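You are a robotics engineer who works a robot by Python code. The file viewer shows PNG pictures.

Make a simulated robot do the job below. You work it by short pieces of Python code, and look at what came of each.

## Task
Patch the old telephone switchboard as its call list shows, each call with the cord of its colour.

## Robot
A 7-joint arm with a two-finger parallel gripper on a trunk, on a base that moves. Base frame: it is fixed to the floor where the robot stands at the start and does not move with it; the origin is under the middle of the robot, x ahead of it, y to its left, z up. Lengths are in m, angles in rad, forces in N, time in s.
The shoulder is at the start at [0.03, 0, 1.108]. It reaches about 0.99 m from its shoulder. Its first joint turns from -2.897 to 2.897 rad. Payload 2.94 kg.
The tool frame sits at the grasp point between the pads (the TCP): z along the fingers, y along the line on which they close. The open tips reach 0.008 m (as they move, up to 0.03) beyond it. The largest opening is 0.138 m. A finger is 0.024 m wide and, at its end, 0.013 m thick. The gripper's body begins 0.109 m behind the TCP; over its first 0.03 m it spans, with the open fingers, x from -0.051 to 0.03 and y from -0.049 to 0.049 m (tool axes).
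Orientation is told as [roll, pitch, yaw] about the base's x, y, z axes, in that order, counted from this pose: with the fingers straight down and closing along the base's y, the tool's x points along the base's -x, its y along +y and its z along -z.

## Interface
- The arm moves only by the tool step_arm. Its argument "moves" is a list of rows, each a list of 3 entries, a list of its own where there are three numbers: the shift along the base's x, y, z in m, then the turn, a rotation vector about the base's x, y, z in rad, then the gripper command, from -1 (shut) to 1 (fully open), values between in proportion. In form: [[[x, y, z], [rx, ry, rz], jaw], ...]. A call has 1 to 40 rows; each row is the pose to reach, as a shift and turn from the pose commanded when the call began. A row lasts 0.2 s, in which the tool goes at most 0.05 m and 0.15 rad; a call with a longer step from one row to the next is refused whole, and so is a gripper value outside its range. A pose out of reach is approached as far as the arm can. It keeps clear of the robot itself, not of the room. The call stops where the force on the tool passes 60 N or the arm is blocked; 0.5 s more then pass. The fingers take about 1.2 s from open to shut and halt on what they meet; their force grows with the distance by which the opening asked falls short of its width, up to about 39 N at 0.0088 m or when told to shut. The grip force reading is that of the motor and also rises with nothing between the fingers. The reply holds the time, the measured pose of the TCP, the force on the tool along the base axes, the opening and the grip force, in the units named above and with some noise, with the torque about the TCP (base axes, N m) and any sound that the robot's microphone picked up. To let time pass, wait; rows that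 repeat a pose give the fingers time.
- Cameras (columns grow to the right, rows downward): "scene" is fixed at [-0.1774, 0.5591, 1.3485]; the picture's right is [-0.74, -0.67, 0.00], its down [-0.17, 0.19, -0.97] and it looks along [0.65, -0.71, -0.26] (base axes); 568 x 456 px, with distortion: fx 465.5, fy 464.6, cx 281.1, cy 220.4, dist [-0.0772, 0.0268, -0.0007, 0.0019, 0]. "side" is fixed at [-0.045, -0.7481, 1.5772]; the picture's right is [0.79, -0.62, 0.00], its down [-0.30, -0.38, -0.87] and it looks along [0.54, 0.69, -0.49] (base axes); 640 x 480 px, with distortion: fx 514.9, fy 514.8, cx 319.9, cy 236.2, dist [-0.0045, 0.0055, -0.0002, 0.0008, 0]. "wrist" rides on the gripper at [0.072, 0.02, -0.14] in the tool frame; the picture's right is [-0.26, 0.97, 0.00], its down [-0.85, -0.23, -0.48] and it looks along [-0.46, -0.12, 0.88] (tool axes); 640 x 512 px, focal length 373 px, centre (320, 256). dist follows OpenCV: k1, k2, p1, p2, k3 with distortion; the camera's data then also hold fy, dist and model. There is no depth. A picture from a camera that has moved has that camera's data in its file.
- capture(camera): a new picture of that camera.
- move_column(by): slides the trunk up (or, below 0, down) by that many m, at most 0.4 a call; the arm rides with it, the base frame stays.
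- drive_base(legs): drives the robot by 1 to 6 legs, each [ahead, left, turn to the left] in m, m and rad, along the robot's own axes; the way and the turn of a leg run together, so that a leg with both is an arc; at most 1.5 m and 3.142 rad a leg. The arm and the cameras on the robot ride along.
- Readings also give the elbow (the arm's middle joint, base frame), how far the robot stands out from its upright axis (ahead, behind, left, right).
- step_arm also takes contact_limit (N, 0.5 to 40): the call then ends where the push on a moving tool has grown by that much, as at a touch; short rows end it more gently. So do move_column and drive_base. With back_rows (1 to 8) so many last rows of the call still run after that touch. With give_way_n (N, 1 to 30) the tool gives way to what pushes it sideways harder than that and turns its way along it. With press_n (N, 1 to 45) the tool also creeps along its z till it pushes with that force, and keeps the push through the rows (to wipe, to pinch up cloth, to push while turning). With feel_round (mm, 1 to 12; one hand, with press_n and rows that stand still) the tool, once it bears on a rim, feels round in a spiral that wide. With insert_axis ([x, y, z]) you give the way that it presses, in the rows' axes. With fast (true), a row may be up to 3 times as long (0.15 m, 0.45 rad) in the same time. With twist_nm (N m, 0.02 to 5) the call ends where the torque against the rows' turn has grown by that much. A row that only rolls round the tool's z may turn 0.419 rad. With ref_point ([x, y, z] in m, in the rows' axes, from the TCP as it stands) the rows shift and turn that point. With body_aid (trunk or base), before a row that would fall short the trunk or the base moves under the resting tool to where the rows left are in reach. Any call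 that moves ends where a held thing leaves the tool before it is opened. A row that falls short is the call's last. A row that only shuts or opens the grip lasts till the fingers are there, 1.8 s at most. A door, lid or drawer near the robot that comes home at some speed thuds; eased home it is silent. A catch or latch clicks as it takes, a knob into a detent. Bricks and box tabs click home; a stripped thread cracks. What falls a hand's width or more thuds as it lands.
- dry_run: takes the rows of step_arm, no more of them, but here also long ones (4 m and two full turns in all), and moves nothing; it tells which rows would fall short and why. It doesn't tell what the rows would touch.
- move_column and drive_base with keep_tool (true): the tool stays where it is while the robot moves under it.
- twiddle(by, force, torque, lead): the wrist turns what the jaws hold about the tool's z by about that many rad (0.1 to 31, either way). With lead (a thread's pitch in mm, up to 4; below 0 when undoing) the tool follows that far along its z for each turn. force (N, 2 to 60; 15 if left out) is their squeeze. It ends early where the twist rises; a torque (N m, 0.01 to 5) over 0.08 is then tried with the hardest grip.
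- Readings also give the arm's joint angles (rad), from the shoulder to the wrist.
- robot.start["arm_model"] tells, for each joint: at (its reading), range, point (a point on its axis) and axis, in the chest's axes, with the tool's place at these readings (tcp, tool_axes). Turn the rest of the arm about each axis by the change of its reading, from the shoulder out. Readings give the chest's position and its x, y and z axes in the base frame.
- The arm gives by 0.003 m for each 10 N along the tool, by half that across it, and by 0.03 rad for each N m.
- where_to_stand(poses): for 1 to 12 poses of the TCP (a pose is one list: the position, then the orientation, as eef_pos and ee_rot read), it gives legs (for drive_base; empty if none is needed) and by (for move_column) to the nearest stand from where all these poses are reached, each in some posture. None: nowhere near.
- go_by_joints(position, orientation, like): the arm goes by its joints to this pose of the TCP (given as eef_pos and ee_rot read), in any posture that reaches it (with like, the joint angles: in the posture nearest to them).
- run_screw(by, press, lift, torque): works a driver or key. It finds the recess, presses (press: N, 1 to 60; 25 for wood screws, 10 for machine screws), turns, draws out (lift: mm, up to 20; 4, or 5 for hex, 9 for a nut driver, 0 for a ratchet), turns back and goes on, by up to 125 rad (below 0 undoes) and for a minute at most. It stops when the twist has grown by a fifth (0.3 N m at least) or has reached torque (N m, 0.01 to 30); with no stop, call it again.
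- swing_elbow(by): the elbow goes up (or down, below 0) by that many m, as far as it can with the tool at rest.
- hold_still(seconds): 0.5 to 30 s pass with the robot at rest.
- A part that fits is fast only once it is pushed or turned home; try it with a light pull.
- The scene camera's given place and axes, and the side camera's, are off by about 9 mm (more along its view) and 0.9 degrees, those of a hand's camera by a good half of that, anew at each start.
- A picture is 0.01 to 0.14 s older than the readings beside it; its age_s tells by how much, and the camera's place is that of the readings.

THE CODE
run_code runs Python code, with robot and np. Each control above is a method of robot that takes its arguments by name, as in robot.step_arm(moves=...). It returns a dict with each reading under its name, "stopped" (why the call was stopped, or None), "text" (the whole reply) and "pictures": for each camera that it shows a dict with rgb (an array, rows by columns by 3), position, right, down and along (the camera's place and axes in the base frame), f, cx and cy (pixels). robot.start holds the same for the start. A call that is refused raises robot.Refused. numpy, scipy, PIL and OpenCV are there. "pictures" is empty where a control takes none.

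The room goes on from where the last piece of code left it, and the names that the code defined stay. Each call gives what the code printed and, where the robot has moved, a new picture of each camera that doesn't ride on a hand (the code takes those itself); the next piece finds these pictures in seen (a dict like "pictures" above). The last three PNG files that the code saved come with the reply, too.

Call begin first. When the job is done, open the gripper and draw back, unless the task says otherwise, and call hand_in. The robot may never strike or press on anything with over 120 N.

Request:
begin()

```text
The code runs in /workdir/runs/start0.
time_s: 0.0
eef_pos: [0.2028, -0.2743, 1.0836]
ee_rot: [0.0, 0.001, 0.0]
force: [0.1, 0.4, -0.3]
torque: [0.0, -0.01, 0.01]
finger_gap: 0.1379
grip_force: 0.0
joint angles: [0.204, -0.164, -0.73, 2.115, -0.119, 1.152, -0.878]
elbow: [-0.005, -0.0161, 1.4666]
trunk travel left (down, up): [-0.328, 0.126]
robot x, y, heading: [0.0021, -0.0023, 0.006]
stands out: [0.283, 0.283, 0.283, 0.368]
chest position: [0.0, 0.0, 1.1063]
chest axes: [[1.0, 0.0, 0.0], [0.0, 1.0, 0.0], [0.0, 0.0, 1.0]]
at 0 s; pictures: scene, side
```

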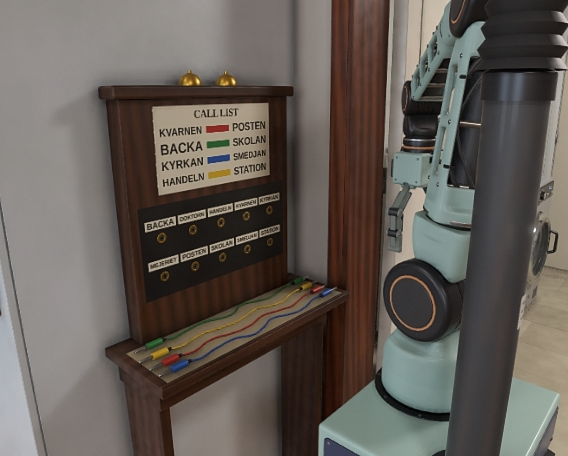

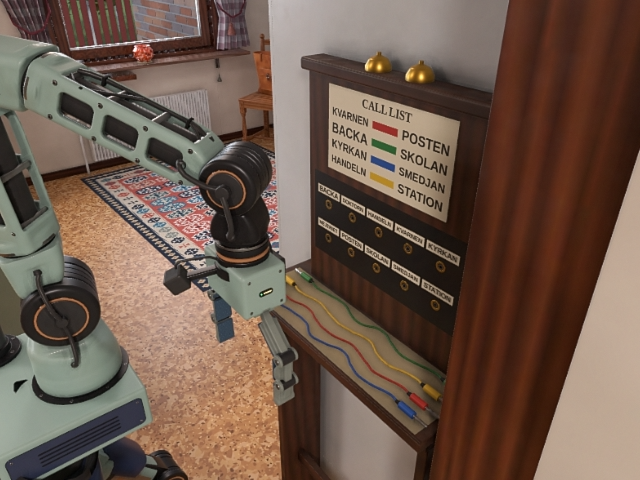

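```python
import cv2, json
from PIL import Image
print({k:(v if k!='pictures' else list(v)) for k,v in robot.start.items() if k!='text'})
for n,p in robot.start['pictures'].items():
    print(n,{k:v for k,v in p.items() if k!='rgb'})
def crop(p,box,s,name):
    im=Image.fromarray(p['rgb'] if isinstance(p,dict) else p).crop(box)
    im=im.resize((int(im.width*s),int(im.height*s)),Image.BICUBIC); im.save(name)
crop(robot.start['pictures']['scene'],(90,60,370,420),3,'a.png')
crop(robot.start['pictures']['side'],(260,40,510,460),3,'b.png')
r=robot.capture(camera='wrist'); print(r['text']); Image.fromarray(r['pictures']['wrist']['rgb']).save('c.png')
print({k:v for k,v in r['pictures']['wrist'].items() if k!='rgb'})
```

```text
{'stopped': None, 'time_s': 0.0, 'eef_pos': [0.2028, -0.2743, 1.0836], 'ee_rot': [0.0, 0.001, 0.0], 'force': [0.1, 0.4, -0.3], 'torque': [0.0, -0.01, 0.01], 'finger_gap': 0.1379, 'grip_force': 0.0, 'joint angles': [0.204, -0.164, -0.73, 2.115, -0.119, 1.152, -0.878], 'elbow': [-0.005, -0.0161, 1.4666], 'trunk travel left (down, up)': [-0.328, 0.126], 'robot x, y, heading': [0.0021, -0.0023, 0.006], 'stands out': [0.283, 0.283, 0.283, 0.368], 'chest position': [0.0, 0.0, 1.1063], 'chest axes': [[1.0, 0.0, 0.0], [0.0, 1.0, 0.0], [0.0, 0.0, 1.0]], 'pictures': ['scene', 'wrist', 'side'], 'arm_model': {'at': [0.2049, -0.16406, -0.72902, 2.11482, -0.11938, 1.15209, -0.8786], 'range': [[-2.86234, 2.86234], [-1.46608, 2.05949], [-2.56563, 2.56563], [0.03491, 2.56563], [-2.86234, 2.86234], [-2.00713, 2.00713], [-3.00197, 3.00197]], 'point': [[0.03, 0.0, -0.14], [0.03, 0.0, 0.0], [0.0127, 0.0036, 0.1066], [-0.0075, -0.0155, 0.3593], [0.0634, -0.1075, 0.3448], [0.2022, -0.2749, 0.2481], [0.2022, -0.2749, 0.1781]], 'axis': [[0.0, 0.0, -1.0], [0.2035, 0.9791, 0.0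], [-0.1598, 0.0332, 0.9866], [0.7953, 0.5964, 0.1088], [0.5831, -0.7034, -0.4065], [0.7698, 0.6382, -0.0001], [0.0, -0.0001, -1.0]], 'slides': [False, False, False, False, False, False, False], 'tcp': [0.2022, -0.2749, -0.0239], 'tool_axes': [[-1.0, 0.0, 0.0], [0.0, 1.0, -0.0001], [0.0, -0.0001, -1.0]]}}
scene {'position': array([-0.1774,  0.5591,  1.3485]), 'right': array([-0.7398, -0.6728,  0.    ]), 'down': array([-0.1737,  0.191 , -0.9661]), 'along': array([ 0.65  , -0.7147, -0.2582]), 'f': 465.5, 'cx': 281.1, 'cy': 220.4, 'fy': 464.6, 'dist': array([-0.0772,  0.0268, -0.0007,  0.0019,  0.    ]), 'model': 'radial', 'age_s': 0.126}
wrist {'position': array([ 0.1302, -0.2556,  1.2235]), 'right': array([ 2.612e-01,  9.653e-01, -3.000e-04]), 'down': array([ 0.8483, -0.2294,  0.4772]), 'along': array([ 0.4606, -0.125 , -0.8788]), 'f': 373.1, 'cx': 320.0, 'cy': 256.0, 'age_s': 0.129}
side {'position': array([-0.045 , -0.7481,  1.5772]), 'right': array([ 0.786 , -0.6182,  0.    ]), 'down': array([-0.3006, -0.3822, -0.8738]), 'along': array([ 0.5402,  0.6868, -0.4862]), 'f': 514.9, 'cx': 319.9, 'cy': 236.2, 'fy': 514.8, 'dist': array([-0.0045,  0.0055, -0.0002,  0.0008,  0.    ]), 'model': 'radial', 'age_s': 0.118}
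taken
{'position': array([ 0.1302, -0.2556,  1.2235]), 'right': array([ 2.612e-01,  9.653e-01, -3.000e-04]), 'down': array([ 0.8483, -0.2294,  0.4772]), 'along': array([ 0.4606, -0.125 , -0.8788]), 'f': 373.1, 'cx': 320.0, 'cy': 256.0, 'age_s': 0.129}
at 0 s; pictures: a.png, b.png, c.png
```

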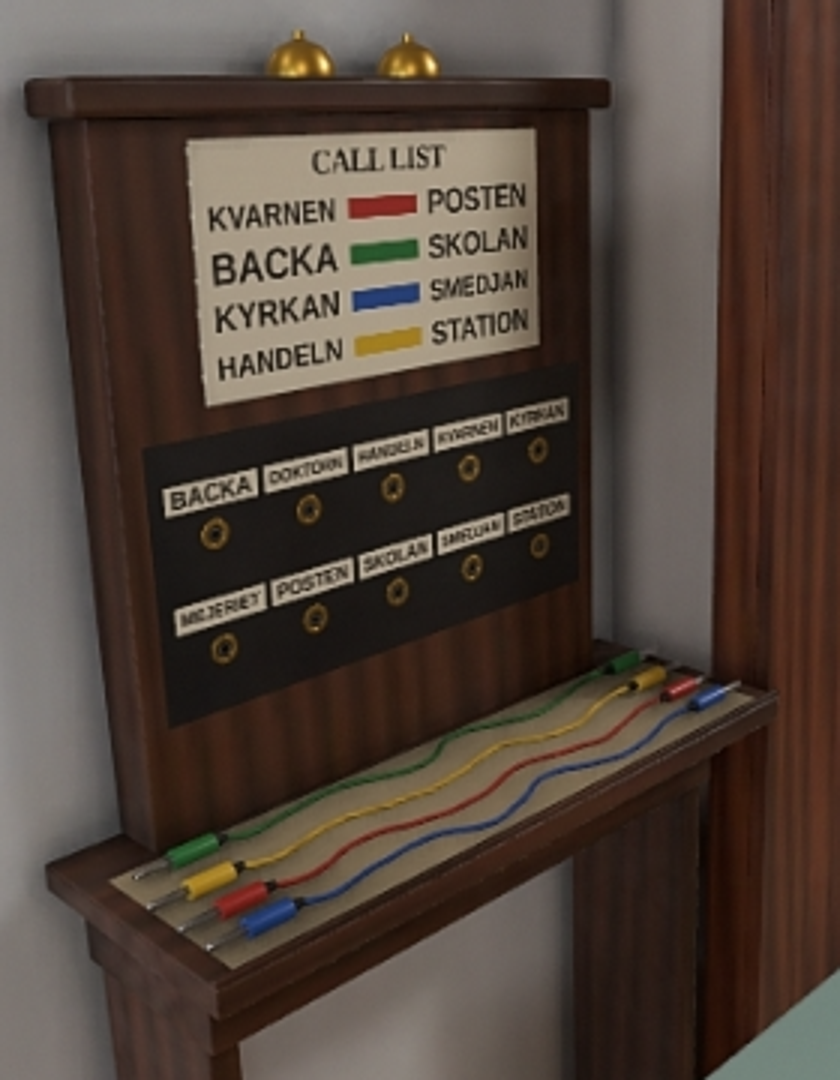

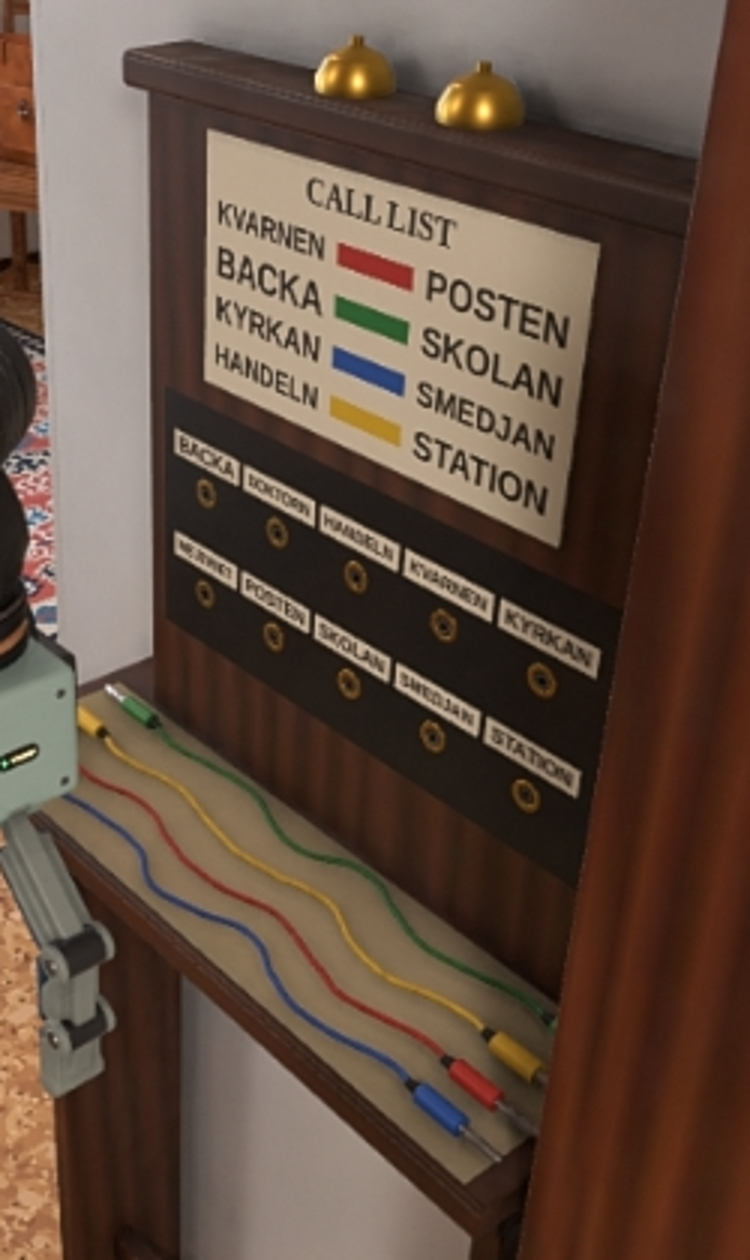

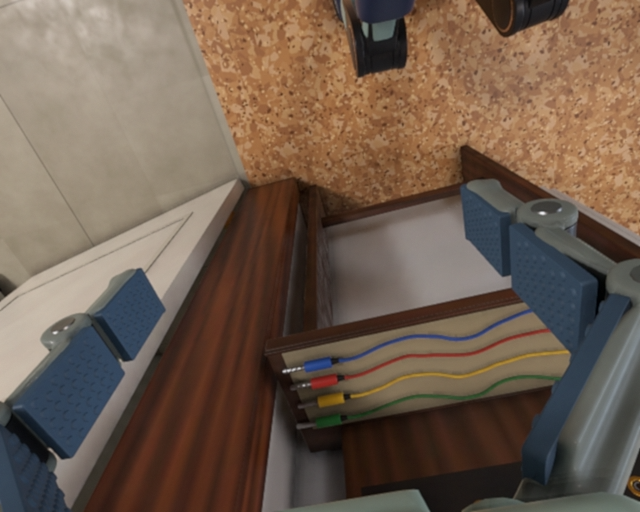

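```python
from scipy.spatial.transform import Rotation as Rot
np.set_printoptions(precision=4,suppress=True,linewidth=150)
def ray(p,u,v):
    if 'dist' in p:
        K=np.array([[p['f'],0,p['cx']],[0,p.get('fy',p['f']),p['cy']],[0,0,1]])
        x,y=cv2.undistortPoints(np.array([[[u,v]]],float),K,np.array(p['dist']))[0,0]
    else:
        x,y=(u-p['cx'])/p['f'],(v-p['cy'])/p['f']
    d=p['along']+x*p['right']+y*p['down']
    return np.array(p['position']),d/np.linalg.norm(d)
def proj(p,X):
    d=np.array(X)-p['position']; c=np.array([d@p['right'],d@p['down'],d@p['along']])
    if 'dist' in p:
        K=np.array([[p['f'],0,p['cx']],[0,p.get('fy',p['f']),p['cy']],[0,0,1]])
        return cv2.projectPoints(c[None],np.zeros(3),np.zeros(3),K,np.array(p['dist']))[0][0,0]
    return np.array([p['cx']+p['f']*c[0]/c[2],p['cy']+p['f']*c[1]/c[2]])
def tri(rays):
    A=np.zeros((3,3));b=np.zeros(3)
    for o,d in rays:
        M=np.eye(3)-np.outer(d,d);A+=M;b+=M@o
    X=np.linalg.solve(A,b)
    return X,[np.linalg.norm((X-o)-((X-o)@d)*d) for o,d in rays]
S=robot.start['pictures']['scene'];D=robot.start['pictures']['side'];W0=r['pictures']['wrist']
sc=lambda u,v:ray(S,90+u/3-.5,60+v/3-.5); sd=lambda u,v:ray(D,260+u/3-.5,40+v/3-.5)
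names=['BACKA','DOKTORN','HANDELN','KVARNEN','KYRKAN','MEJERIET','POSTEN','SKOLAN','SMEDJAN','STATION']
a=[(215,534),(309,510),(393,488),(469,468),(538,450),(224,649),(315,619),(398,592),(472,567),(540,545)]
b=[(206,493),(277,532),(356,577),(443,625),(541,680),(205,594),(273,636),(349,684),(432,736),(526,795)]
J0={}
for n,x,y in zip(names,a,b):
    X,e=tri([sc(*x),sd(*y)]);J0[n]=X;print(n,X,np.round(e,4))
for n,x,y,w in [('blueR',(709,698),(440,1108),(318,365)),('redR',(679,688),(475,1083),(324,382)),('yelR',(649,678),(514,1056),(331,400))]:
    print(n,tri([sc(*x),sd(*y)]),tri([sc(*x),sd(*y),ray(W0,*w)]))
print('greenL',tri([sc(193,850),sd(140,711)]))
print('shelf corner R',tri([sc(778,692),ray(W0,265,342)]))
print('top L', tri([sc(27,82),sd(124,52)]))
```

```text
BACKA [0.6113 0.0582 1.0761] [0.005 0.005]
DOKTORN [ 0.6116 -0.0216  1.0757] [0.0046 0.0046]
HANDELN [ 0.6123 -0.1019  1.0748] [0.0035 0.0035]
KVARNEN [ 0.6125 -0.1819  1.0747] [0.0028 0.0028]
KYRKAN [ 0.6129 -0.2625  1.0742] [0.002 0.002]
MEJERIET [0.6108 0.0577 0.9914] [0.004 0.004]
POSTEN [ 0.611  -0.0218  0.9913] [0.0035 0.0035]
SKOLAN [ 0.6113 -0.1025  0.9906] [0.0028 0.0028]
SMEDJAN [ 0.6116 -0.1824  0.9906] [0.002 0.002]
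STATION [ 0.612  -0.2635  0.9899] [0.0014 0.0014]
blueR (array([ 0.4778, -0.3315,  0.864 ]), [np.float64(0.0002615474823683906), np.float64(0.00026154748236840113)]) (array([ 0.4764, -0.3401,  0.8648]), [np.float64(0.007104899763470097), np.float64(0.007064218935359919), np.float64(0.011588738667585493)])
redR (array([ 0.5093, -0.3308,  0.864 ]), [np.float64(0.0007580572697312739), np.float64(0.0007580572697314861)]) (array([ 0.5079, -0.3398,  0.8647]), [np.float64(0.0075620569407943905), np.float64(0.007368801414660317), np.float64(0.01221161084083791)])
yelR (array([ 0.5437, -0.3311,  0.864 ]), [np.float64(0.000132582523672184), np.float64(0.00013258252367233695)]) (array([ 0.5427, -0.3397,  0.8648]), [np.float64(0.006899206106917879), np.float64(0.007201686469327053), np.float64(0.011609746357803517)])
greenL (array([0.5855, 0.1109, 0.8661]), [np.float64(0.0038782424606674153), np.float64(0.003878242460667429)])
shelf corner R (array([ 0.4513, -0.414 ,  0.8424]), [np.float64(0.012051647068398352), np.float64(0.012051647068398494)])
top L (array([0.6187, 0.16  , 1.3747]), [np.float64(0.006677783207382937), np.float64(0.006677783207382614)])
at 0 s; pictures: none, as the robot has not moved
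```

```python
R0=np.diag([-1.,1,-1])
def Rof(e): return Rot.from_euler('xyz',e).as_matrix()@R0
def eof(R): return Rot.from_matrix(R@R0.T).as_euler('xyz')
def Rax(ax,deg): 
    ax=np.array(ax,float); return Rot.from_rotvec(ax/np.linalg.norm(ax)*np.radians(deg)).as_matrix()
ST={'jaw':1.0}
def upd(r):
    ST['r']=r; ST['p']=np.array(r['eef_pos']); ST['R']=Rof(r['ee_rot']); return r
def state(n=1):
    ps=[];Rs=[]
    for i in range(n):
        r=robot.capture(camera='wrist'); 
        if 'eef_pos' not in r: return None
        ps.append(r['eef_pos']);Rs.append(Rof(r['ee_rot']))
    return np.mean(ps,0),Rot.from_matrix(Rs).mean().as_matrix()
print(r.keys())
upd(robot.start)
CMD={'p':np.array([0.2022,-0.2749,1.0824]),'R':R0.copy()}
def show(r):
    print('t',r['time_s'],'p',r['eef_pos'],'e',np.round(np.degrees(r['ee_rot']),1),'F',r['force'],'T',r['torque'],'gap',r['finger_gap'],'gf',r['grip_force'],'stop',r['stopped'])
def rows_to(wps,jaw,step=0.03,astep=0.1):
    p0,Ra=CMD['p'],CMD['R']; rows=[]; pc,Rc=p0,Ra
    for p,R in wps:
        p=np.array(p,float); rv=Rot.from_matrix(R@Rc.T).as_rotvec()
        n=max(1,int(np.ceil(max(np.linalg.norm(p-pc)/step,np.linalg.norm(rv)/astep))))
        for i in range(1,n+1):
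            pi=pc+(p-pc)*i/n; Ri=Rot.from_rotvec(rv*i/n).as_matrix()@Rc
            rows.append((pi,Ri))
        pc,Rc=p,R
    return rows
def rel(rows,jaw):
    return [[(p-CMD['p']).tolist(),Rot.from_matrix(R@CMD['R'].T).as_rotvec().tolist(),float(jaw)] for p,R in rows]
def go(wps,jaw=None,step=0.03,astep=0.1,hold=0,v=True,**kw):
    if jaw is None: jaw=ST['jaw']
    ST['jaw']=jaw
    rows=rows_to(wps,jaw,step,astep); rows+= [rows[-1]]*hold
    while rows:
        ch,rows=rows[:40],rows[40:]
        r=upd(robot.step_arm(moves=rel(ch,jaw),**kw))
        CMD['p'],CMD['R']=ch[-1]
        err=np.linalg.norm(ST['p']-CMD['p'])
        if r['stopped'] or err>0.006:
            print('!!',r['text']); CMD['p'],CMD['R']=ST['p'].copy(),ST['R'].copy(); break
    if v: show(r)
    return r
def dry(wps):
    rows=rows_to(wps,0,0.08,0.25)
    print(robot.dry_run(moves=rel(rows,ST['jaw']))['text'])
def Rins(t): return Rax([0,1,0],-t)@R0
dry([((0.30,-0.1,1.08),Rins(20)),((0.42,-0.1,1.03),Rins(45))])
```

```text
dict_keys(['stopped', 'text', 'taken', 'pictures'])
would fall short: row 1, 2, 3, 4, 5 (row 1: the arm would meet the robot's body; short by 0.067 m and 0.105 rad; the last pose is in reach with the trunk moved by -0.05 m; with body_aid the robot looks for a place from which the rows are in reach)
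at 0 s; pictures: scene, side
```

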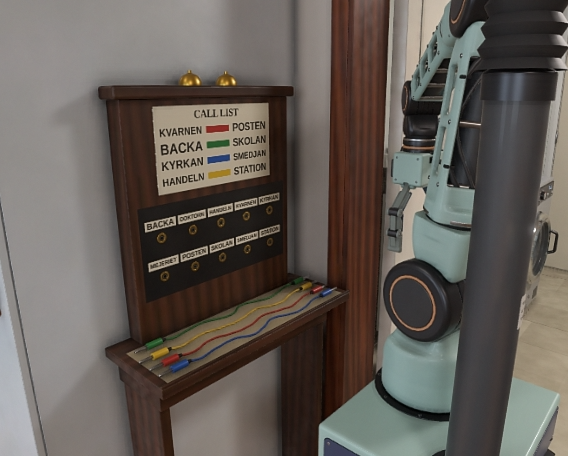

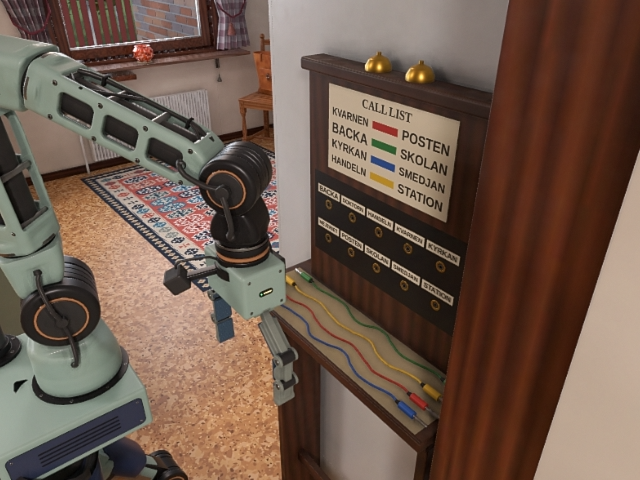

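```python
dry([((0.36,-0.25,1.08),Rins(0)),((0.45,-0.1,1.05),Rins(10)),((0.48,-0.1,1.05),Rins(30))])
dry([((0.36,-0.25,1.08),Rins(0)),((0.45,-0.1,1.05),Rins(10)),((0.48,-0.1,1.05),Rins(45))])
dry([((0.36,-0.25,1.08),Rins(0)),((0.45,-0.1,1.05),Rins(10)),((0.48,-0.1,1.05),Rins(25)),((0.58,-0.1,0.99),Rins(25))])
AM=robot.start['arm_model']
def fk(q,chest=np.array([0,0,1.1063])):
    Rm=np.eye(3);t=np.zeros(3);pts=[]
    for i in range(7):
        pt=np.array(AM['point'][i]);ax=np.array(AM['axis'][i]);ax=ax/np.linalg.norm(ax)
        pts.append(Rm@pt+t+chest)
        Ri=Rot.from_rotvec(ax*(q[i]-AM['at'][i])).as_matrix()
        t=Rm@(pt-Ri@pt)+t;Rm=Rm@Ri
    return Rm@np.array(AM['tcp'])+t+chest,Rm@np.array(AM['tool_axes']).T,np.array(pts)
print(fk(robot.start['joint angles']))
```

```text
every row is in reach
every row is in reach
every row is in reach
(array([ 0.2022, -0.2748,  1.0823]), array([[-1.    ,  0.0008,  0.0002],
       [ 0.0008,  1.    ,  0.0004],
       [-0.0002,  0.0004, -1.    ]]), array([[ 0.03  ,  0.    ,  0.9663],
       [ 0.03  ,  0.    ,  1.1063],
       [ 0.0127,  0.0036,  1.2129],
       [-0.0075, -0.0156,  1.4656],
       [ 0.0634, -0.1076,  1.4511],
       [ 0.2022, -0.2749,  1.3543],
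       [ 0.2022, -0.2749,  1.2843]]))
at 0 s; pictures: scene, side
```

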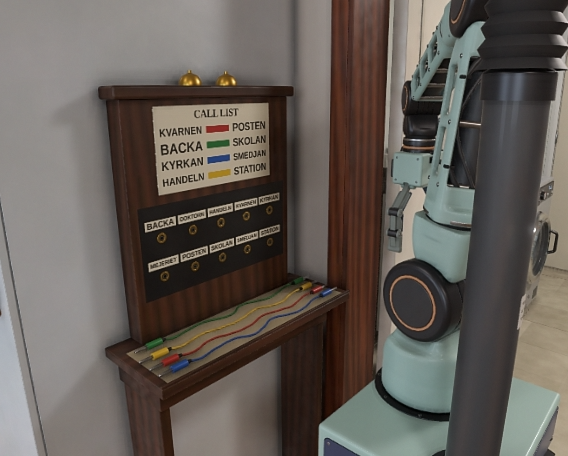

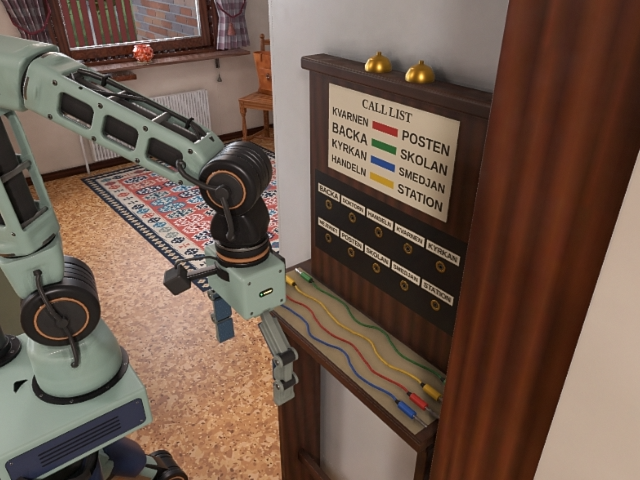

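```python
def onplane(rr,ax,val):
    o,d=rr; return o+d*(val-o[ax])/d[ax]
for u,v in [(237,185),(298,178),(245,182),(460,148)]: print('floor',onplane(ray(W0,u,v),2,0.0))
for u,v in [(330,200),(386,200),(358,200)]:
    rr=ray(S,u,v); print('scene',[onplane(rr,0,x)[:2] for x in (0.4,0.45,0.5,0.55,0.6)])
for u,v in [(465,240),(600,240)]:
    rr=ray(D,u,v); print('side',[onplane(rr,0,x)[:2] for x in (0.4,0.45,0.5,0.55,0.6)])
r=go([((0.33,-0.22,1.08),Rins(0)),((0.43,-0.1,1.05),Rins(10)),((0.48,-0.1,1.05),Rins(40))],hold=1)
print(r['text'])
V=[]
def cap(name=None):
    p=robot.capture(camera='wrist')['pictures']['wrist']; p['tcp']=ST['p'].copy(); p['R']=ST['R'].copy(); p['cmd']=(CMD['p'].copy(),CMD['R'].copy()); p['q']=ST['r']['joint angles'];p['chest']=ST['r']['chest position']
    V.append(p)
    if name: Image.fromarray(p['rgb']).resize((1280,1024),Image.BICUBIC).save(name)
    return p
p=cap('a.png')
```

```text
floor [ 0.4344 -0.6292  0.    ]
floor [ 0.4651 -0.4231  0.    ]
floor [ 0.4317 -0.5994  0.    ]
floor [0.5068 0.1096 0.    ]
scene [array([ 0.4   , -0.2313]), array([ 0.45  , -0.2997]), array([ 0.5   , -0.3682]), array([ 0.55  , -0.4366]), array([ 0.6  , -0.505])]
scene [array([ 0.4   , -0.4711]), array([ 0.45  , -0.5603]), array([ 0.5   , -0.6495]), array([ 0.55  , -0.7387]), array([ 0.6   , -0.8279])]
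scene [array([ 0.4   , -0.3409]), array([ 0.45  , -0.4189]), array([ 0.5   , -0.4968]), array([ 0.55  , -0.5748]), array([ 0.6   , -0.6527])]
side [array([ 0.4   , -0.4493]), array([ 0.45  , -0.4158]), array([ 0.5   , -0.3822]), array([ 0.55  , -0.3486]), array([ 0.6   , -0.3151])]
side [array([ 0.4   , -0.5878]), array([ 0.45  , -0.5698]), array([ 0.5   , -0.5517]), array([ 0.55  , -0.5337]), array([ 0.6   , -0.5157])]
t 4.0 p [0.4811, -0.0997, 1.0513] e [ -0.1 -39.9   0. ] F [-0.1, -0.3, 0.1] T [-0.03, 0.01, -0.04] gap 0.1379 gf 0.1 stop None
time_s: 4.0
eef_pos: [0.4811, -0.0997, 1.0513]
ee_rot: [-0.002, -0.697, 0.0]
force: [-0.1, -0.3, 0.1]
torque: [-0.03, 0.01, -0.04]
finger_gap: 0.1379
grip_force: 0.1
joint angles: [-0.195, -0.073, -0.524, 2.372, 0.812, 0.243, -1.073]
elbow: [0.0382, -0.0152, 1.4656]
joints allow a turn about the tool's z of: [4.189, -3.84]
trunk travel left (down, up): [-0.328, 0.126]
robot x, y, heading: [0.0021, -0.0023, 0.006]
stands out: [0.495, 0.283, 0.283, 0.283]
chest position: [0.0, 0.0, 1.1063]
chest axes: [[1.0, 0.0, 0.0], [0.0, 1.0, 0.0001], [0.0, -0.0001, 1.0]]
at 4 s; pictures: scene, side, a.png
```

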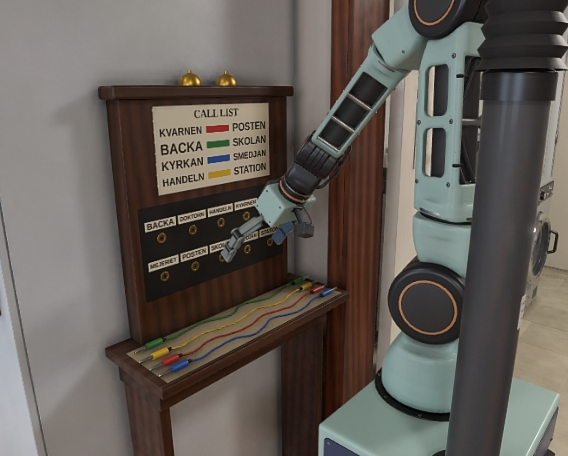

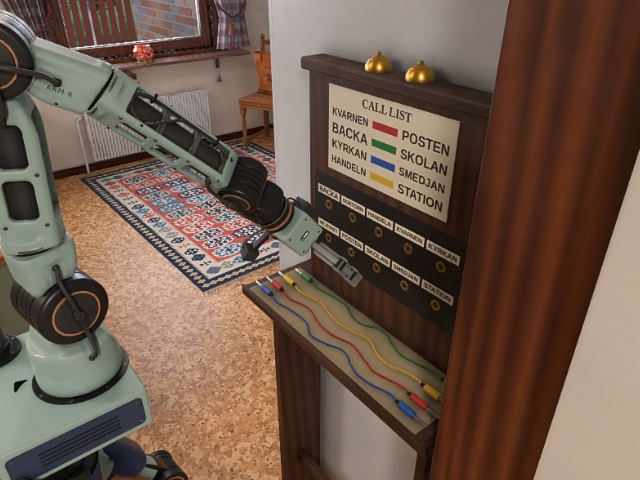

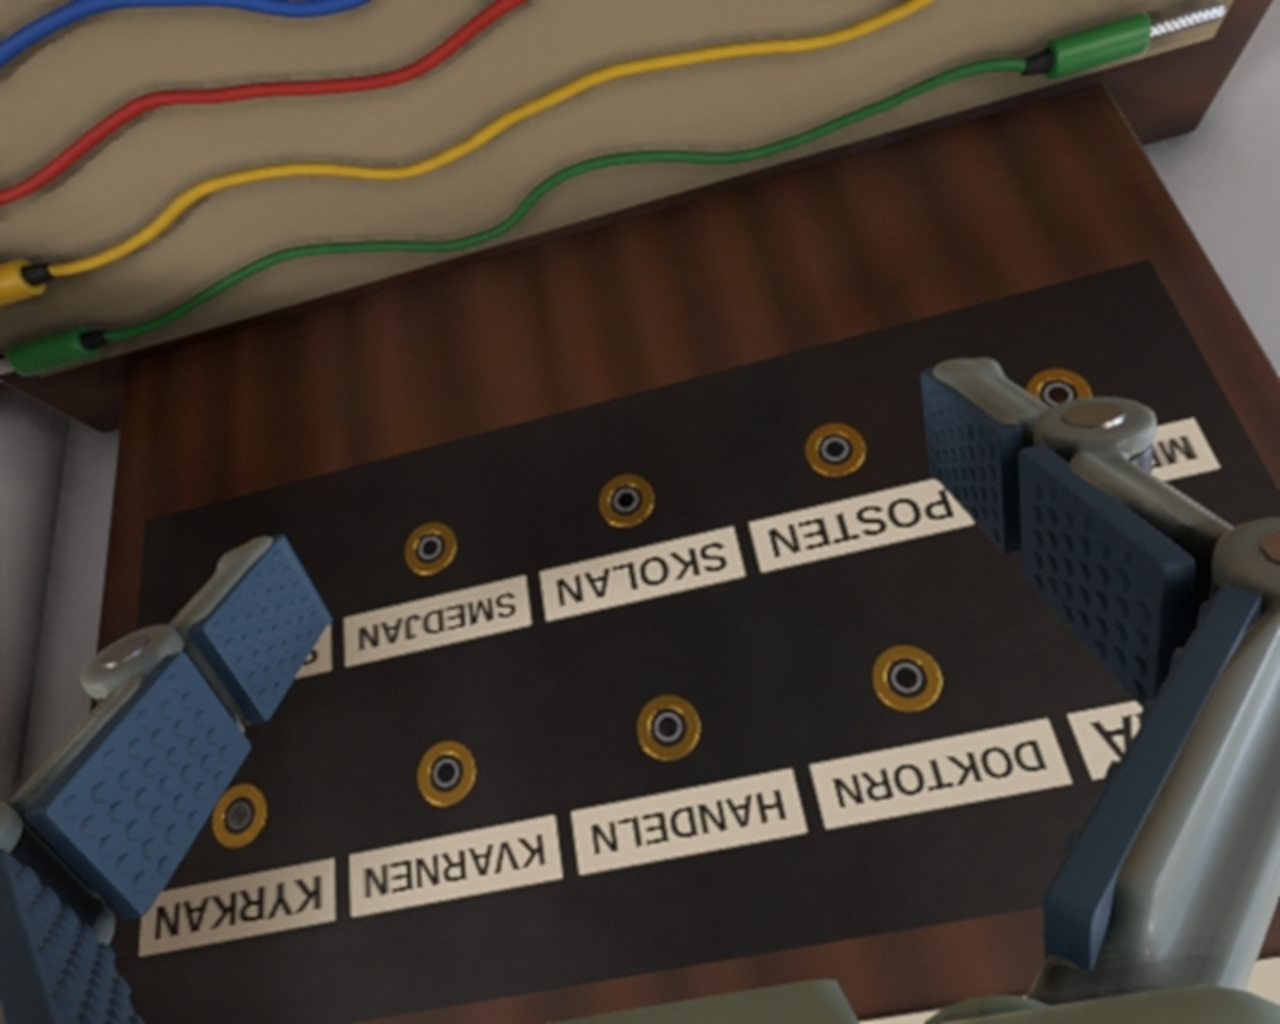

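```python
def rollz(R,d): return R@Rax([0,0,1],d)
poses=[((0.53,-0.01,1.02),Rins(30)),((0.53,-0.01,1.09),Rins(45)),((0.54,-0.2,1.09),Rins(45)),((0.53,-0.2,1.02),Rins(30)),
((0.50,-0.14,1.03),rollz(Rins(40),45)),((0.50,-0.1,1.03),rollz(Rins(45),90)),((0.50,-0.1,1.03),rollz(Rins(40),-45)),((0.50,-0.1,1.03),rollz(Rins(45),-90)),((0.52,-0.1,1.02),Rins(30))]
dry(poses)
```

```text
every row is in reach
at 4 s; pictures: scene, side
```

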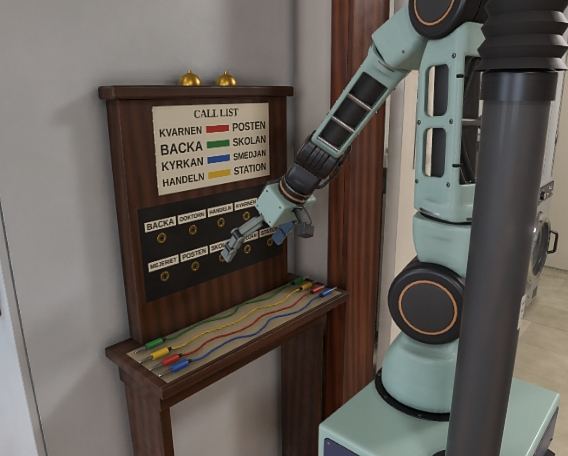

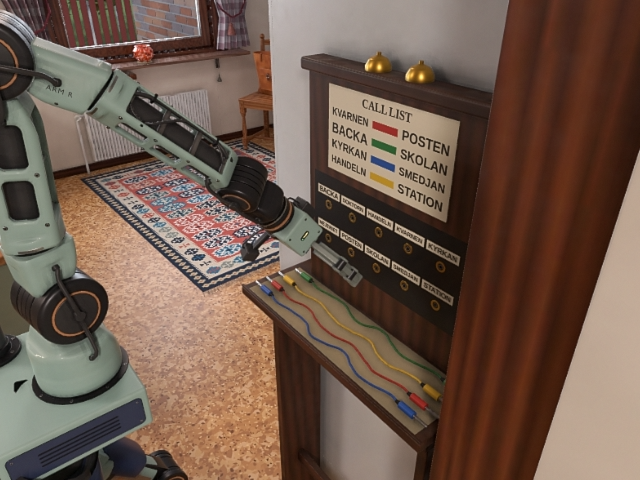

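```python
for ps in poses:
    r=go([ps],hold=2)
    if r['stopped']: break
    p=cap()
    print('  cam in tool',p['R'].T@(p['position']-p['tcp']), 'cmd', p['cmd'][1].T@(p['position']-p['cmd'][0]), r['joint angles'])
def sheet(ims,name,cols=3):
    ims=list(ims); h,w=ims[0].shape[:2]
    while len(ims)%cols: ims.append(np.zeros_like(ims[0]))
    Image.fromarray(np.vstack([np.hstack(ims[i:i+cols]) for i in range(0,len(ims),cols)])).save(name)
sheet([v['rgb'] for v in V[1:]],'a.png')
```

```text
t 5.4 p [0.5308, -0.0085, 1.0206] e [ -0.2 -30.2  -0.1] F [0.2, -0.1, 0.1] T [0.0, 0.02, 0.02] gap 0.1379 gf 0.0 stop None
  cam in tool [ 0.0728  0.0186 -0.1387] cmd [ 0.0722  0.0209 -0.1385] [-0.318, 0.129, -0.361, 2.168, 0.173, 0.33, -0.175]
t 6.6 p [0.5308, -0.009, 1.0902] e [  0.1 -45.   -0.2] F [0.8, 0.3, 0.2] T [0.02, -0.02, -0.02] gap 0.1379 gf 0.1 stop None
  cam in tool [ 0.0731  0.0187 -0.1387] cmd [ 0.0723  0.0199 -0.1383] [-0.328, -0.072, -0.346, 2.295, -0.051, 0.129, 0.024]
t 8.4 p [0.5403, -0.1979, 1.0917] e [  0.2 -45.   -0.1] F [0.7, -0.3, 0.5] T [0.0, 0.0, -0.02] gap 0.1379 gf 0.0 stop None
  cam in tool [ 0.073   0.0185 -0.1396] cmd [ 0.0715  0.0202 -0.1406] [-0.517, 0.253, -1.201, 2.094, 1.311, 0.663, -1.58]
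t 9.7 p [0.5303, -0.2001, 1.0197] e [  0.1 -30.1   0.1] F [-0.7, -0.1, 0.1] T [0.0, -0.03, 0.01] gap 0.1379 gf 0.0 stop None
  cam in tool [ 0.0714  0.021  -0.1385] cmd [ 0.0715  0.0205 -0.1381] [-0.443, 0.489, -1.162, 2.002, 1.161, 0.796, -1.381]
t 12.1 p [0.501, -0.1398, 1.0301] e [ 30.7 -27.  -52.5] F [0.6, -1.0, 0.5] T [0.0, 0.01, 0.0] gap 0.1379 gf 0.0 stop None
  cam in tool [ 0.0726  0.0192 -0.1401] cmd [ 0.072   0.0199 -0.1397] [-0.817, 0.251, -1.367, 2.3, 1.41, 0.543, -0.867]
t 14.3 p [0.4997, -0.0992, 1.031] e [ 45.1   0.  -89.9] F [0.4, -0.4, 0.3] T [-0.03, 0.01, 0.03] gap 0.1379 gf 0.1 stop None
  cam in tool [ 0.0721  0.0207 -0.1389] cmd [ 0.0727  0.0207 -0.1399] [-1.016, 0.11, -1.405, 2.414, 1.738, 0.356, -0.382]
t 20.0 p [0.5002, -0.099, 1.0312] e [-30.6 -27.   52.5] F [0.2, -0.7, -0.2] T [0.0, 0.02, 0.0] gap 0.1379 gf 0.0 stop None
  cam in tool [ 0.0724  0.0186 -0.1398] cmd [ 0.0709  0.0186 -0.1407] [-1.016, 0.124, -1.395, 2.342, 1.306, 0.347, -2.292]
t 25.8 p [0.4997, -0.1004, 1.0306] e [-45.1  -0.1  89.9] F [0.4, 0.1, -0.6] T [-0.01, 0.01, 0.01] gap 0.1379 gf 0.2 stop None
  cam in tool [ 0.0729  0.0182 -0.1405] cmd [ 0.0733  0.0186 -0.1411] [1.791, 0.311, 1.569, 2.412, 1.091, -0.077, -3.03]
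t 29.4 p [0.5213, -0.1009, 1.0215] e [ -0.2 -29.9   0. ] F [-0.4, 0.5, -0.1] T [0.03, 0.04, 0.04] gap 0.1379 gf 0.1 stop None
  cam in tool [ 0.0724  0.0195 -0.1403] cmd [ 0.0702  0.019  -0.1411] [0.567, 0.14, 0.314, 2.15, 0.246, 0.363, -0.473]
at 29 s; pictures: scene, side, a.png
```

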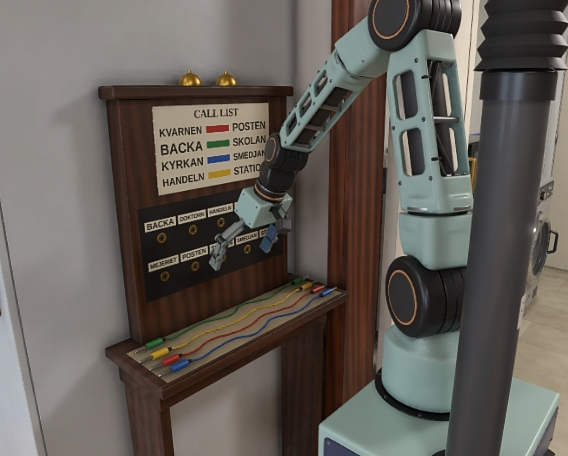

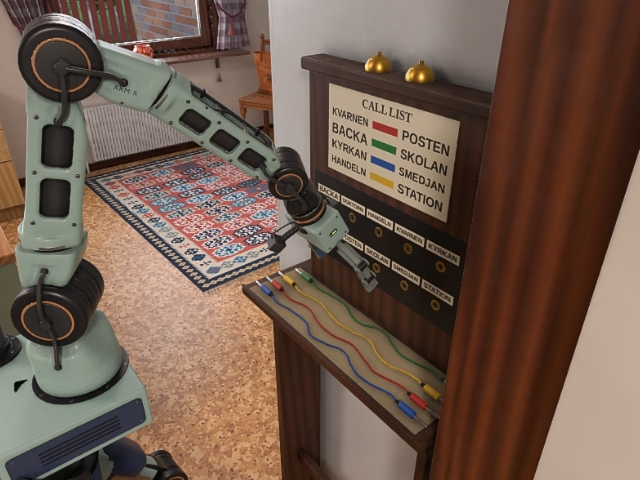

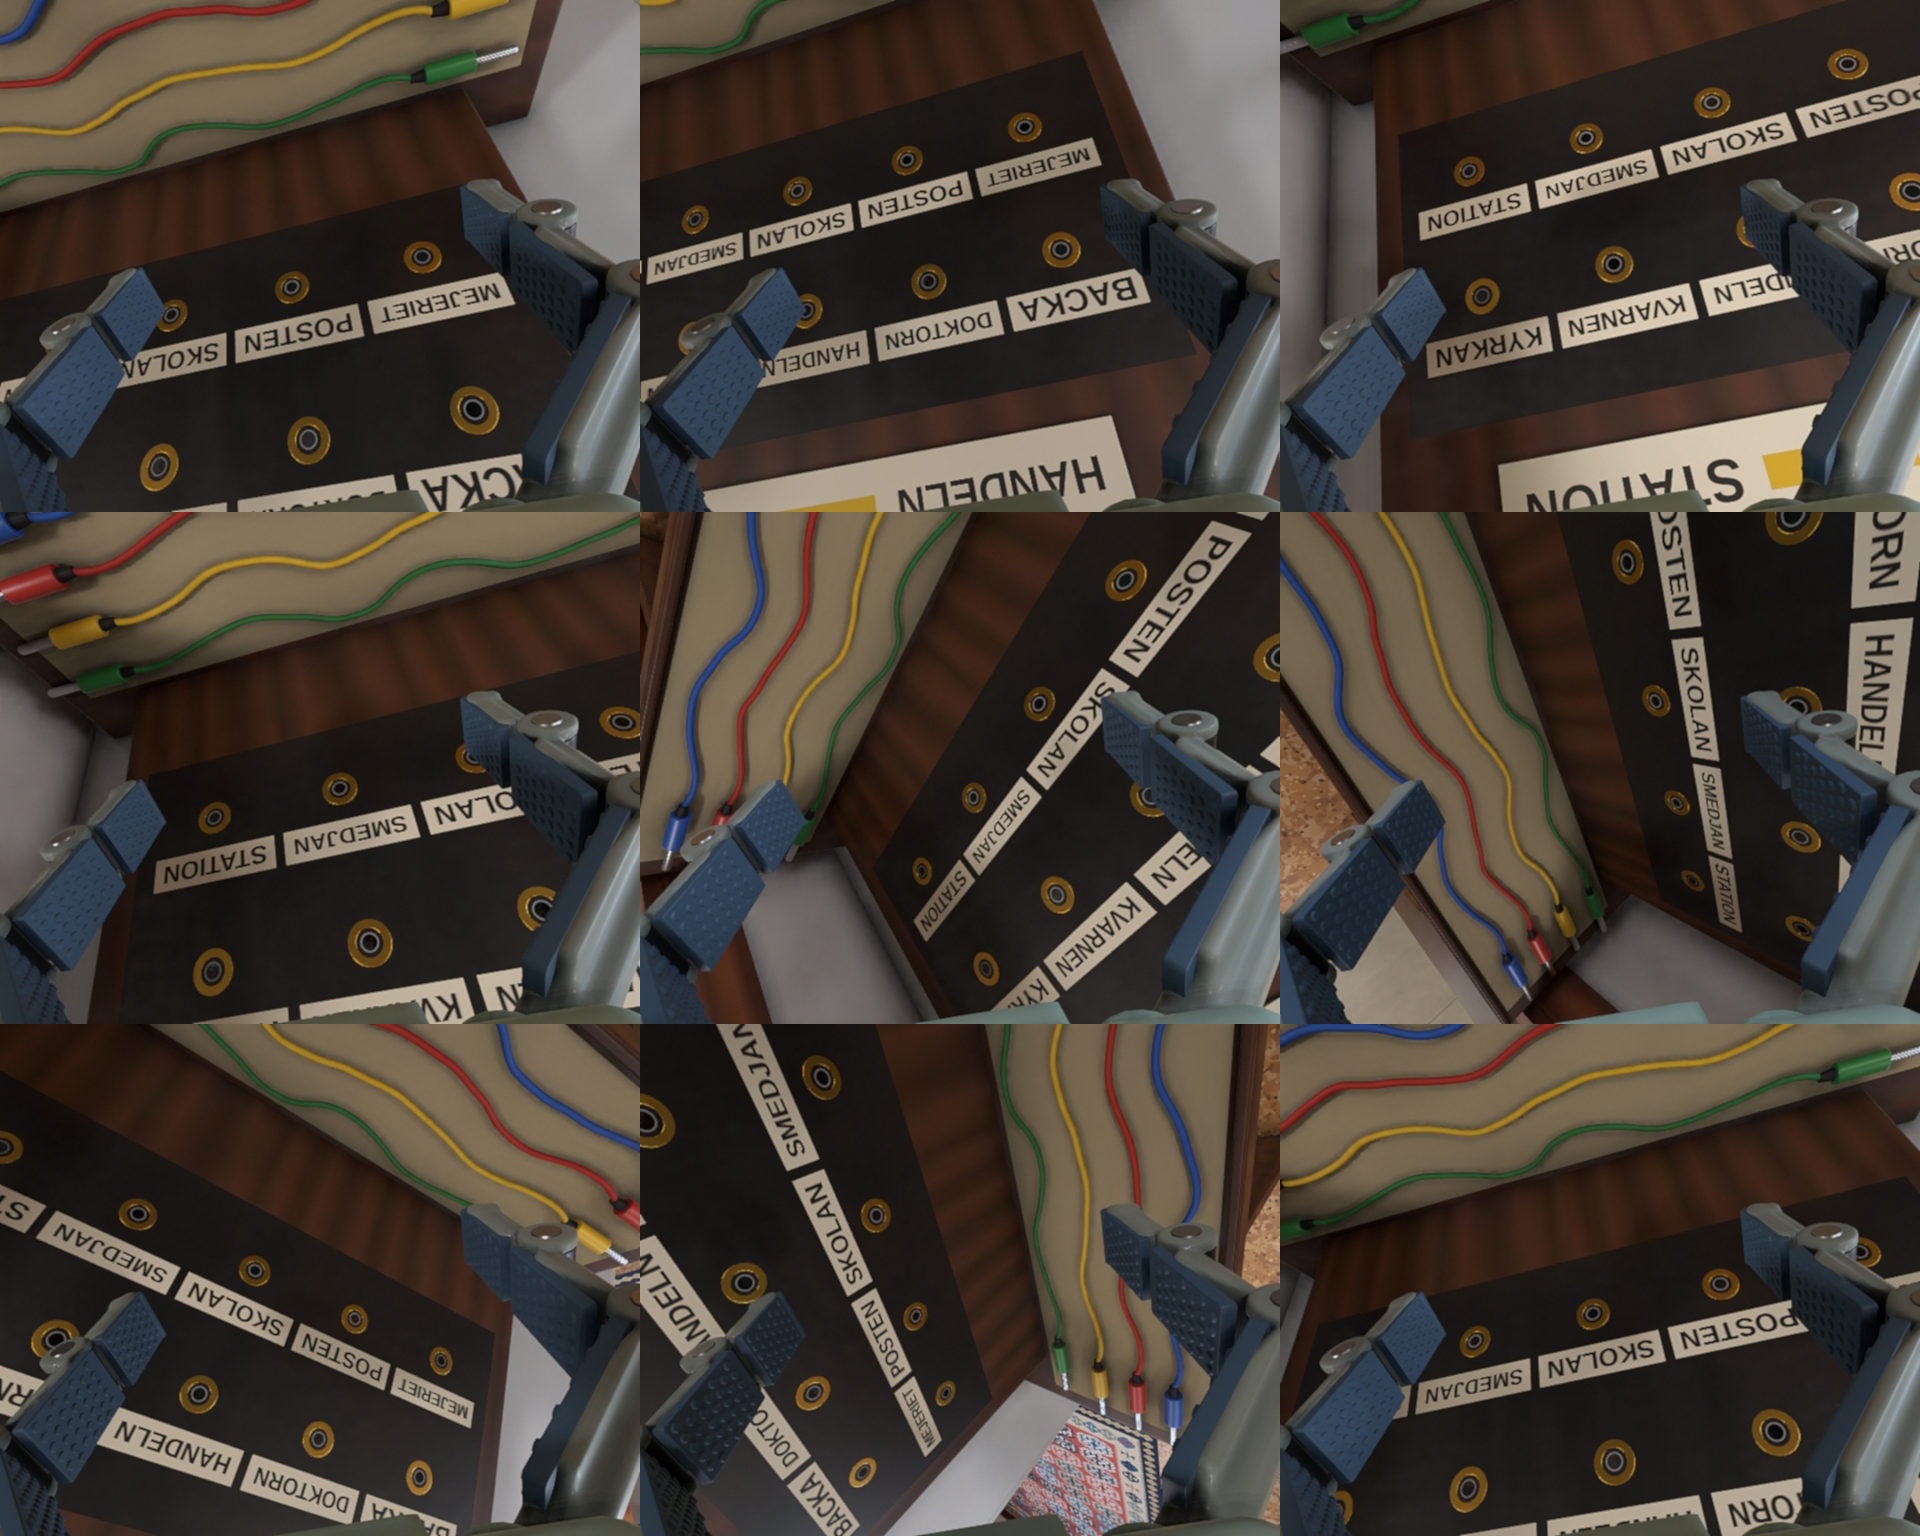

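```python
from scipy.optimize import least_squares
from scipy.ndimage import map_coordinates, gaussian_filter
def ring_fit(p,X,Jr=0.011,srch=22):
    im=p['rgb'].astype(float); c=proj(p,X)
    if not(15<c[0]<625 and 15<c[1]<497): return None
    g=(im[...,0]-im[...,2])
    m=((g>35)&(im[...,1]>im[...,0]*0.55)&(im[...,2]<im[...,0]*0.6)).astype(np.uint8)
    m=cv2.morphologyEx(m,cv2.MORPH_CLOSE,np.ones((3,3),np.uint8))
    cs,_=cv2.findContours(m,cv2.RETR_EXTERNAL,cv2.CHAIN_APPROX_NONE)
    best=None
    for k in cs:
        if len(k)<35: continue
        k=cv2.convexHull(k) if False else k
        e=cv2.fitEllipse(k); d=np.hypot(*(np.array(e[0])-c))
        ar=cv2.contourArea(k)/(np.pi*e[1][0]*e[1][1]/4)
        if d<srch and ar>0.93 and max(e[1])<70 and (best is None or d<best[0]): best=(d,e)
    if best is None: return None
    e=best[1]
    # subpixel edge
    gs=gaussian_filter(g,0.6); th=np.linspace(0,2*np.pi,48,endpoint=False); a,b=e[1][0]/2,e[1][1]/2; ph=np.radians(e[2])
    dx=a*np.cos(th)*np.cos(ph)-b*np.sin(th)*np.sin(ph); dy=a*np.cos(th)*np.sin(ph)+b*np.sin(th)*np.cos(ph)
    ss=np.linspace(0.8,1.3,51); pts=[]
    for x,y in zip(dx,dy):
        pr=map_coordinates(gs,[e[0][1]+ss*y,e[0][0]+ss*x],order=1,mode='nearest'); gr=np.gradient(pr); w=np.clip(-gr,0,None)**2
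        s=(w*ss).sum()/w.sum(); pts.append((e[0][0]+s*x,e[0][1]+s*y))
    return np.array(pts)
obs=[]
for i,p in enumerate(V):
    for n in names:
        pts=ring_fit(p,J0[n])
        if pts is not None:
            e=cv2.fitEllipse(pts.astype(np.float32)); obs.append((i,n,pts,np.array(e[0])))
            print(i,n,np.round(e[0],1),np.round(np.array(e[0])-proj(p,J0[n]),1),np.round(e[1],1))
```

```text
0 POSTEN [417.3 224.6] [-21.5   4.3] [26.9 30.2]
Traceback (most recent call last):
  File "code8", line 31, in <module>
    pts=ring_fit(p,J0[n])
  File "code8", line 16, in ring_fit
    ar=cv2.contourArea(k)/(np.pi*e[1][0]*e[1][1]/4)
       ~~~~~~~~~~~~~~~~~~^^~~~~~~~~~~~~~~~~~~~~~~~~
ZeroDivisionError: float division by zero
at 29 s; pictures: none, as the robot has not moved
```

```python
def ring_fit(p,X,srch=28):
    im=p['rgb'].astype(float); c=proj(p,X)
    if not(15<c[0]<625 and 15<c[1]<497): return None
    g=(im[...,0]-im[...,2])
    m=((g>28)&(im[...,1]>im[...,0]*0.55)&(im[...,2]<im[...,0]*0.65)).astype(np.uint8)
    m=cv2.morphologyEx(m,cv2.MORPH_CLOSE,np.ones((3,3),np.uint8))
    cs,_=cv2.findContours(m,cv2.RETR_EXTERNAL,cv2.CHAIN_APPROX_NONE)
    best=None
    for k in cs:
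        if len(k)<35: continue
        e=cv2.fitEllipse(k); d=np.hypot(*(np.array(e[0])-c))
        if min(e[1])<8: continue
        ar=cv2.contourArea(k)/(np.pi*e[1][0]*e[1][1]/4)
        if d<srch and ar>0.93 and max(e[1])<70 and (best is None or d<best[0]): best=(d,e)
    if best is None: return None
    e=best[1]
    gs=gaussian_filter(g,0.6); th=np.linspace(0,2*np.pi,48,endpoint=False); a,b=e[1][0]/2,e[1][1]/2; ph=np.radians(e[2])
    dx=a*np.cos(th)*np.cos(ph)-b*np.sin(th)*np.sin(ph); dy=a*np.cos(th)*np.sin(ph)+b*np.sin(th)*np.cos(ph)
    ss=np.linspace(0.8,1.3,51); pts=[]
    for x,y in zip(dx,dy):
        pr=map_coordinates(gs,[e[0][1]+ss*y,e[0][0]+ss*x],order=1,mode='nearest'); gr=np.gradient(pr); w=np.clip(-gr,0,None)**2+1e-9
        s=(w*ss).sum()/w.sum(); pts.append((e[0][0]+s*x,e[0][1]+s*y))
    return np.array(pts)
obs=[]
for i,p in enumerate(V):
    for n in names:
        pts=ring_fit(p,J0[n]+[0,-0.014,0])
        if pts is not None:
            e=cv2.fitEllipse(pts.astype(np.float32)); obs.append((i,n,pts,np.array(e[0])))
print(len(obs))
def corr(p,x):
    C=np.stack([p['right'],p['down'],p['along']],1)
    U,_,Vt=np.linalg.svd(C);C=U@Vt
    C2=C@Rot.from_rotvec(x[3:6]).as_matrix()
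    q=dict(p); q['position']=p['position']+C@x[:3]; q['right'],q['down'],q['along']=C2.T
    if len(x)>6: q['f']=p['f']*(1+x[6])
    return q
def grid(g):
    Rg=Rax([0,0,1],np.degrees(g[3])+1e-9)
    return {n:g[:3]+Rg@np.array([0,(2-i%5)*g[4],(0.5-i//5)*g[5]]) for i,n in enumerate(names)}
def res(x,ob):
    J=grid(x[7:13]); out=[]
    Q=[corr(p,x[:7]) for p in V]
    for i,n,pts,c in ob: out+=list(proj(Q[i],J[n])-c)
    return np.array(out+list(x[:3]/0.005*0.5)+list(x[3:6]/0.009*0.5)+[x[6]/0.002*0.5])
x0=np.r_[np.zeros(7),0.61,-0.115,1.033,0,0.08,0.085]
s=least_squares(res,x0,args=(obs,),loss='soft_l1',f_scale=0.7,x_scale=0.01); print(s.x)
rr=res(s.x,obs)[:-7].reshape(-1,2)
for o,e in zip(obs,rr): print(o[0],o[1],np.round(e,2))
```

```text
57
[ 0.0074 -0.0004  0.0034  0.0072  0.0082  0.0049  0.0024  0.5973 -0.1108  1.0381 -0.0032  0.0797  0.0847]
0 DOKTORN [ 0.31 -1.6 ]
0 HANDELN [ 0.03 -1.45]
0 KVARNEN [-0.2  -1.14]
0 KYRKAN [-0.45 -0.56]
0 POSTEN [ 0.24 -1.53]
0 SKOLAN [ 0.07 -1.42]
0 SMEDJAN [-0.16 -1.31]
1 BACKA [0.89 1.74]
1 DOKTORN [-0.53  2.2 ]
1 MEJERIET [0.4  0.51]
1 POSTEN [-0.51  0.9 ]
2 BACKA [-0.   1.2]
2 DOKTORN [-0.47  1.13]
2 MEJERIET [0.02 0.99]
2 POSTEN [-0.28  0.88]
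2 SKOLAN [-0.62  0.85]
2 SMEDJAN [-0.9   0.93]
3 KVARNEN [ 0.31 -0.38]
3 KYRKAN [ 0.98 -0.12]
3 POSTEN [0.25 0.23]
3 SKOLAN [0.32 0.28]
3 SMEDJAN [0.66 0.1 ]
3 STATION [1.25 0.37]
4 KVARNEN [-1.6   0.75]
4 KYRKAN [-2.54  1.69]
4 POSTEN [-0.24 -0.82]
4 SMEDJAN [-1.51 -0.11]
4 STATION [-1.97  0.78]
5 KVARNEN [1.28 0.1 ]
5 KYRKAN [1.66 0.74]
5 POSTEN [0.67 0.38]
5 SKOLAN [0.91 0.2 ]
5 SMEDJAN [1.13 0.35]
5 STATION [1.48 0.75]
6 KVARNEN [-1.27 -1.05]
6 POSTEN [-0.91 -0.  ]
6 SKOLAN [-0.75 -0.49]
6 SMEDJAN [-0.64 -0.53]
6 STATION [-0.11 -0.33]
7 BACKA [-0.83  0.24]
7 DOKTORN [-1.22 -0.19]
7 HANDELN [-1.34 -0.7 ]
7 MEJERIET [-0.73  0.04]
7 POSTEN [-0.91 -0.1 ]
7 SKOLAN [-0.97 -0.38]
7 SMEDJAN [-0.73 -0.52]
8 BACKA [ 0.64 -0.04]
8 DOKTORN [ 0.96 -0.6 ]
8 MEJERIET [0.67 0.17]
8 POSTEN [ 0.59 -0.05]
8 SKOLAN [0.74 0.3 ]
8 SMEDJAN [1.34 1.53]
9 DOKTORN [ 0.32 -2.31]
9 HANDELN [ 0.21 -2.35]
9 POSTEN [ 0.54 -1.53]
9 SKOLAN [ 0.49 -1.71]
9 SMEDJAN [ 0.62 -1.72]
at 29 s; pictures: none, as the robot has not moved
```

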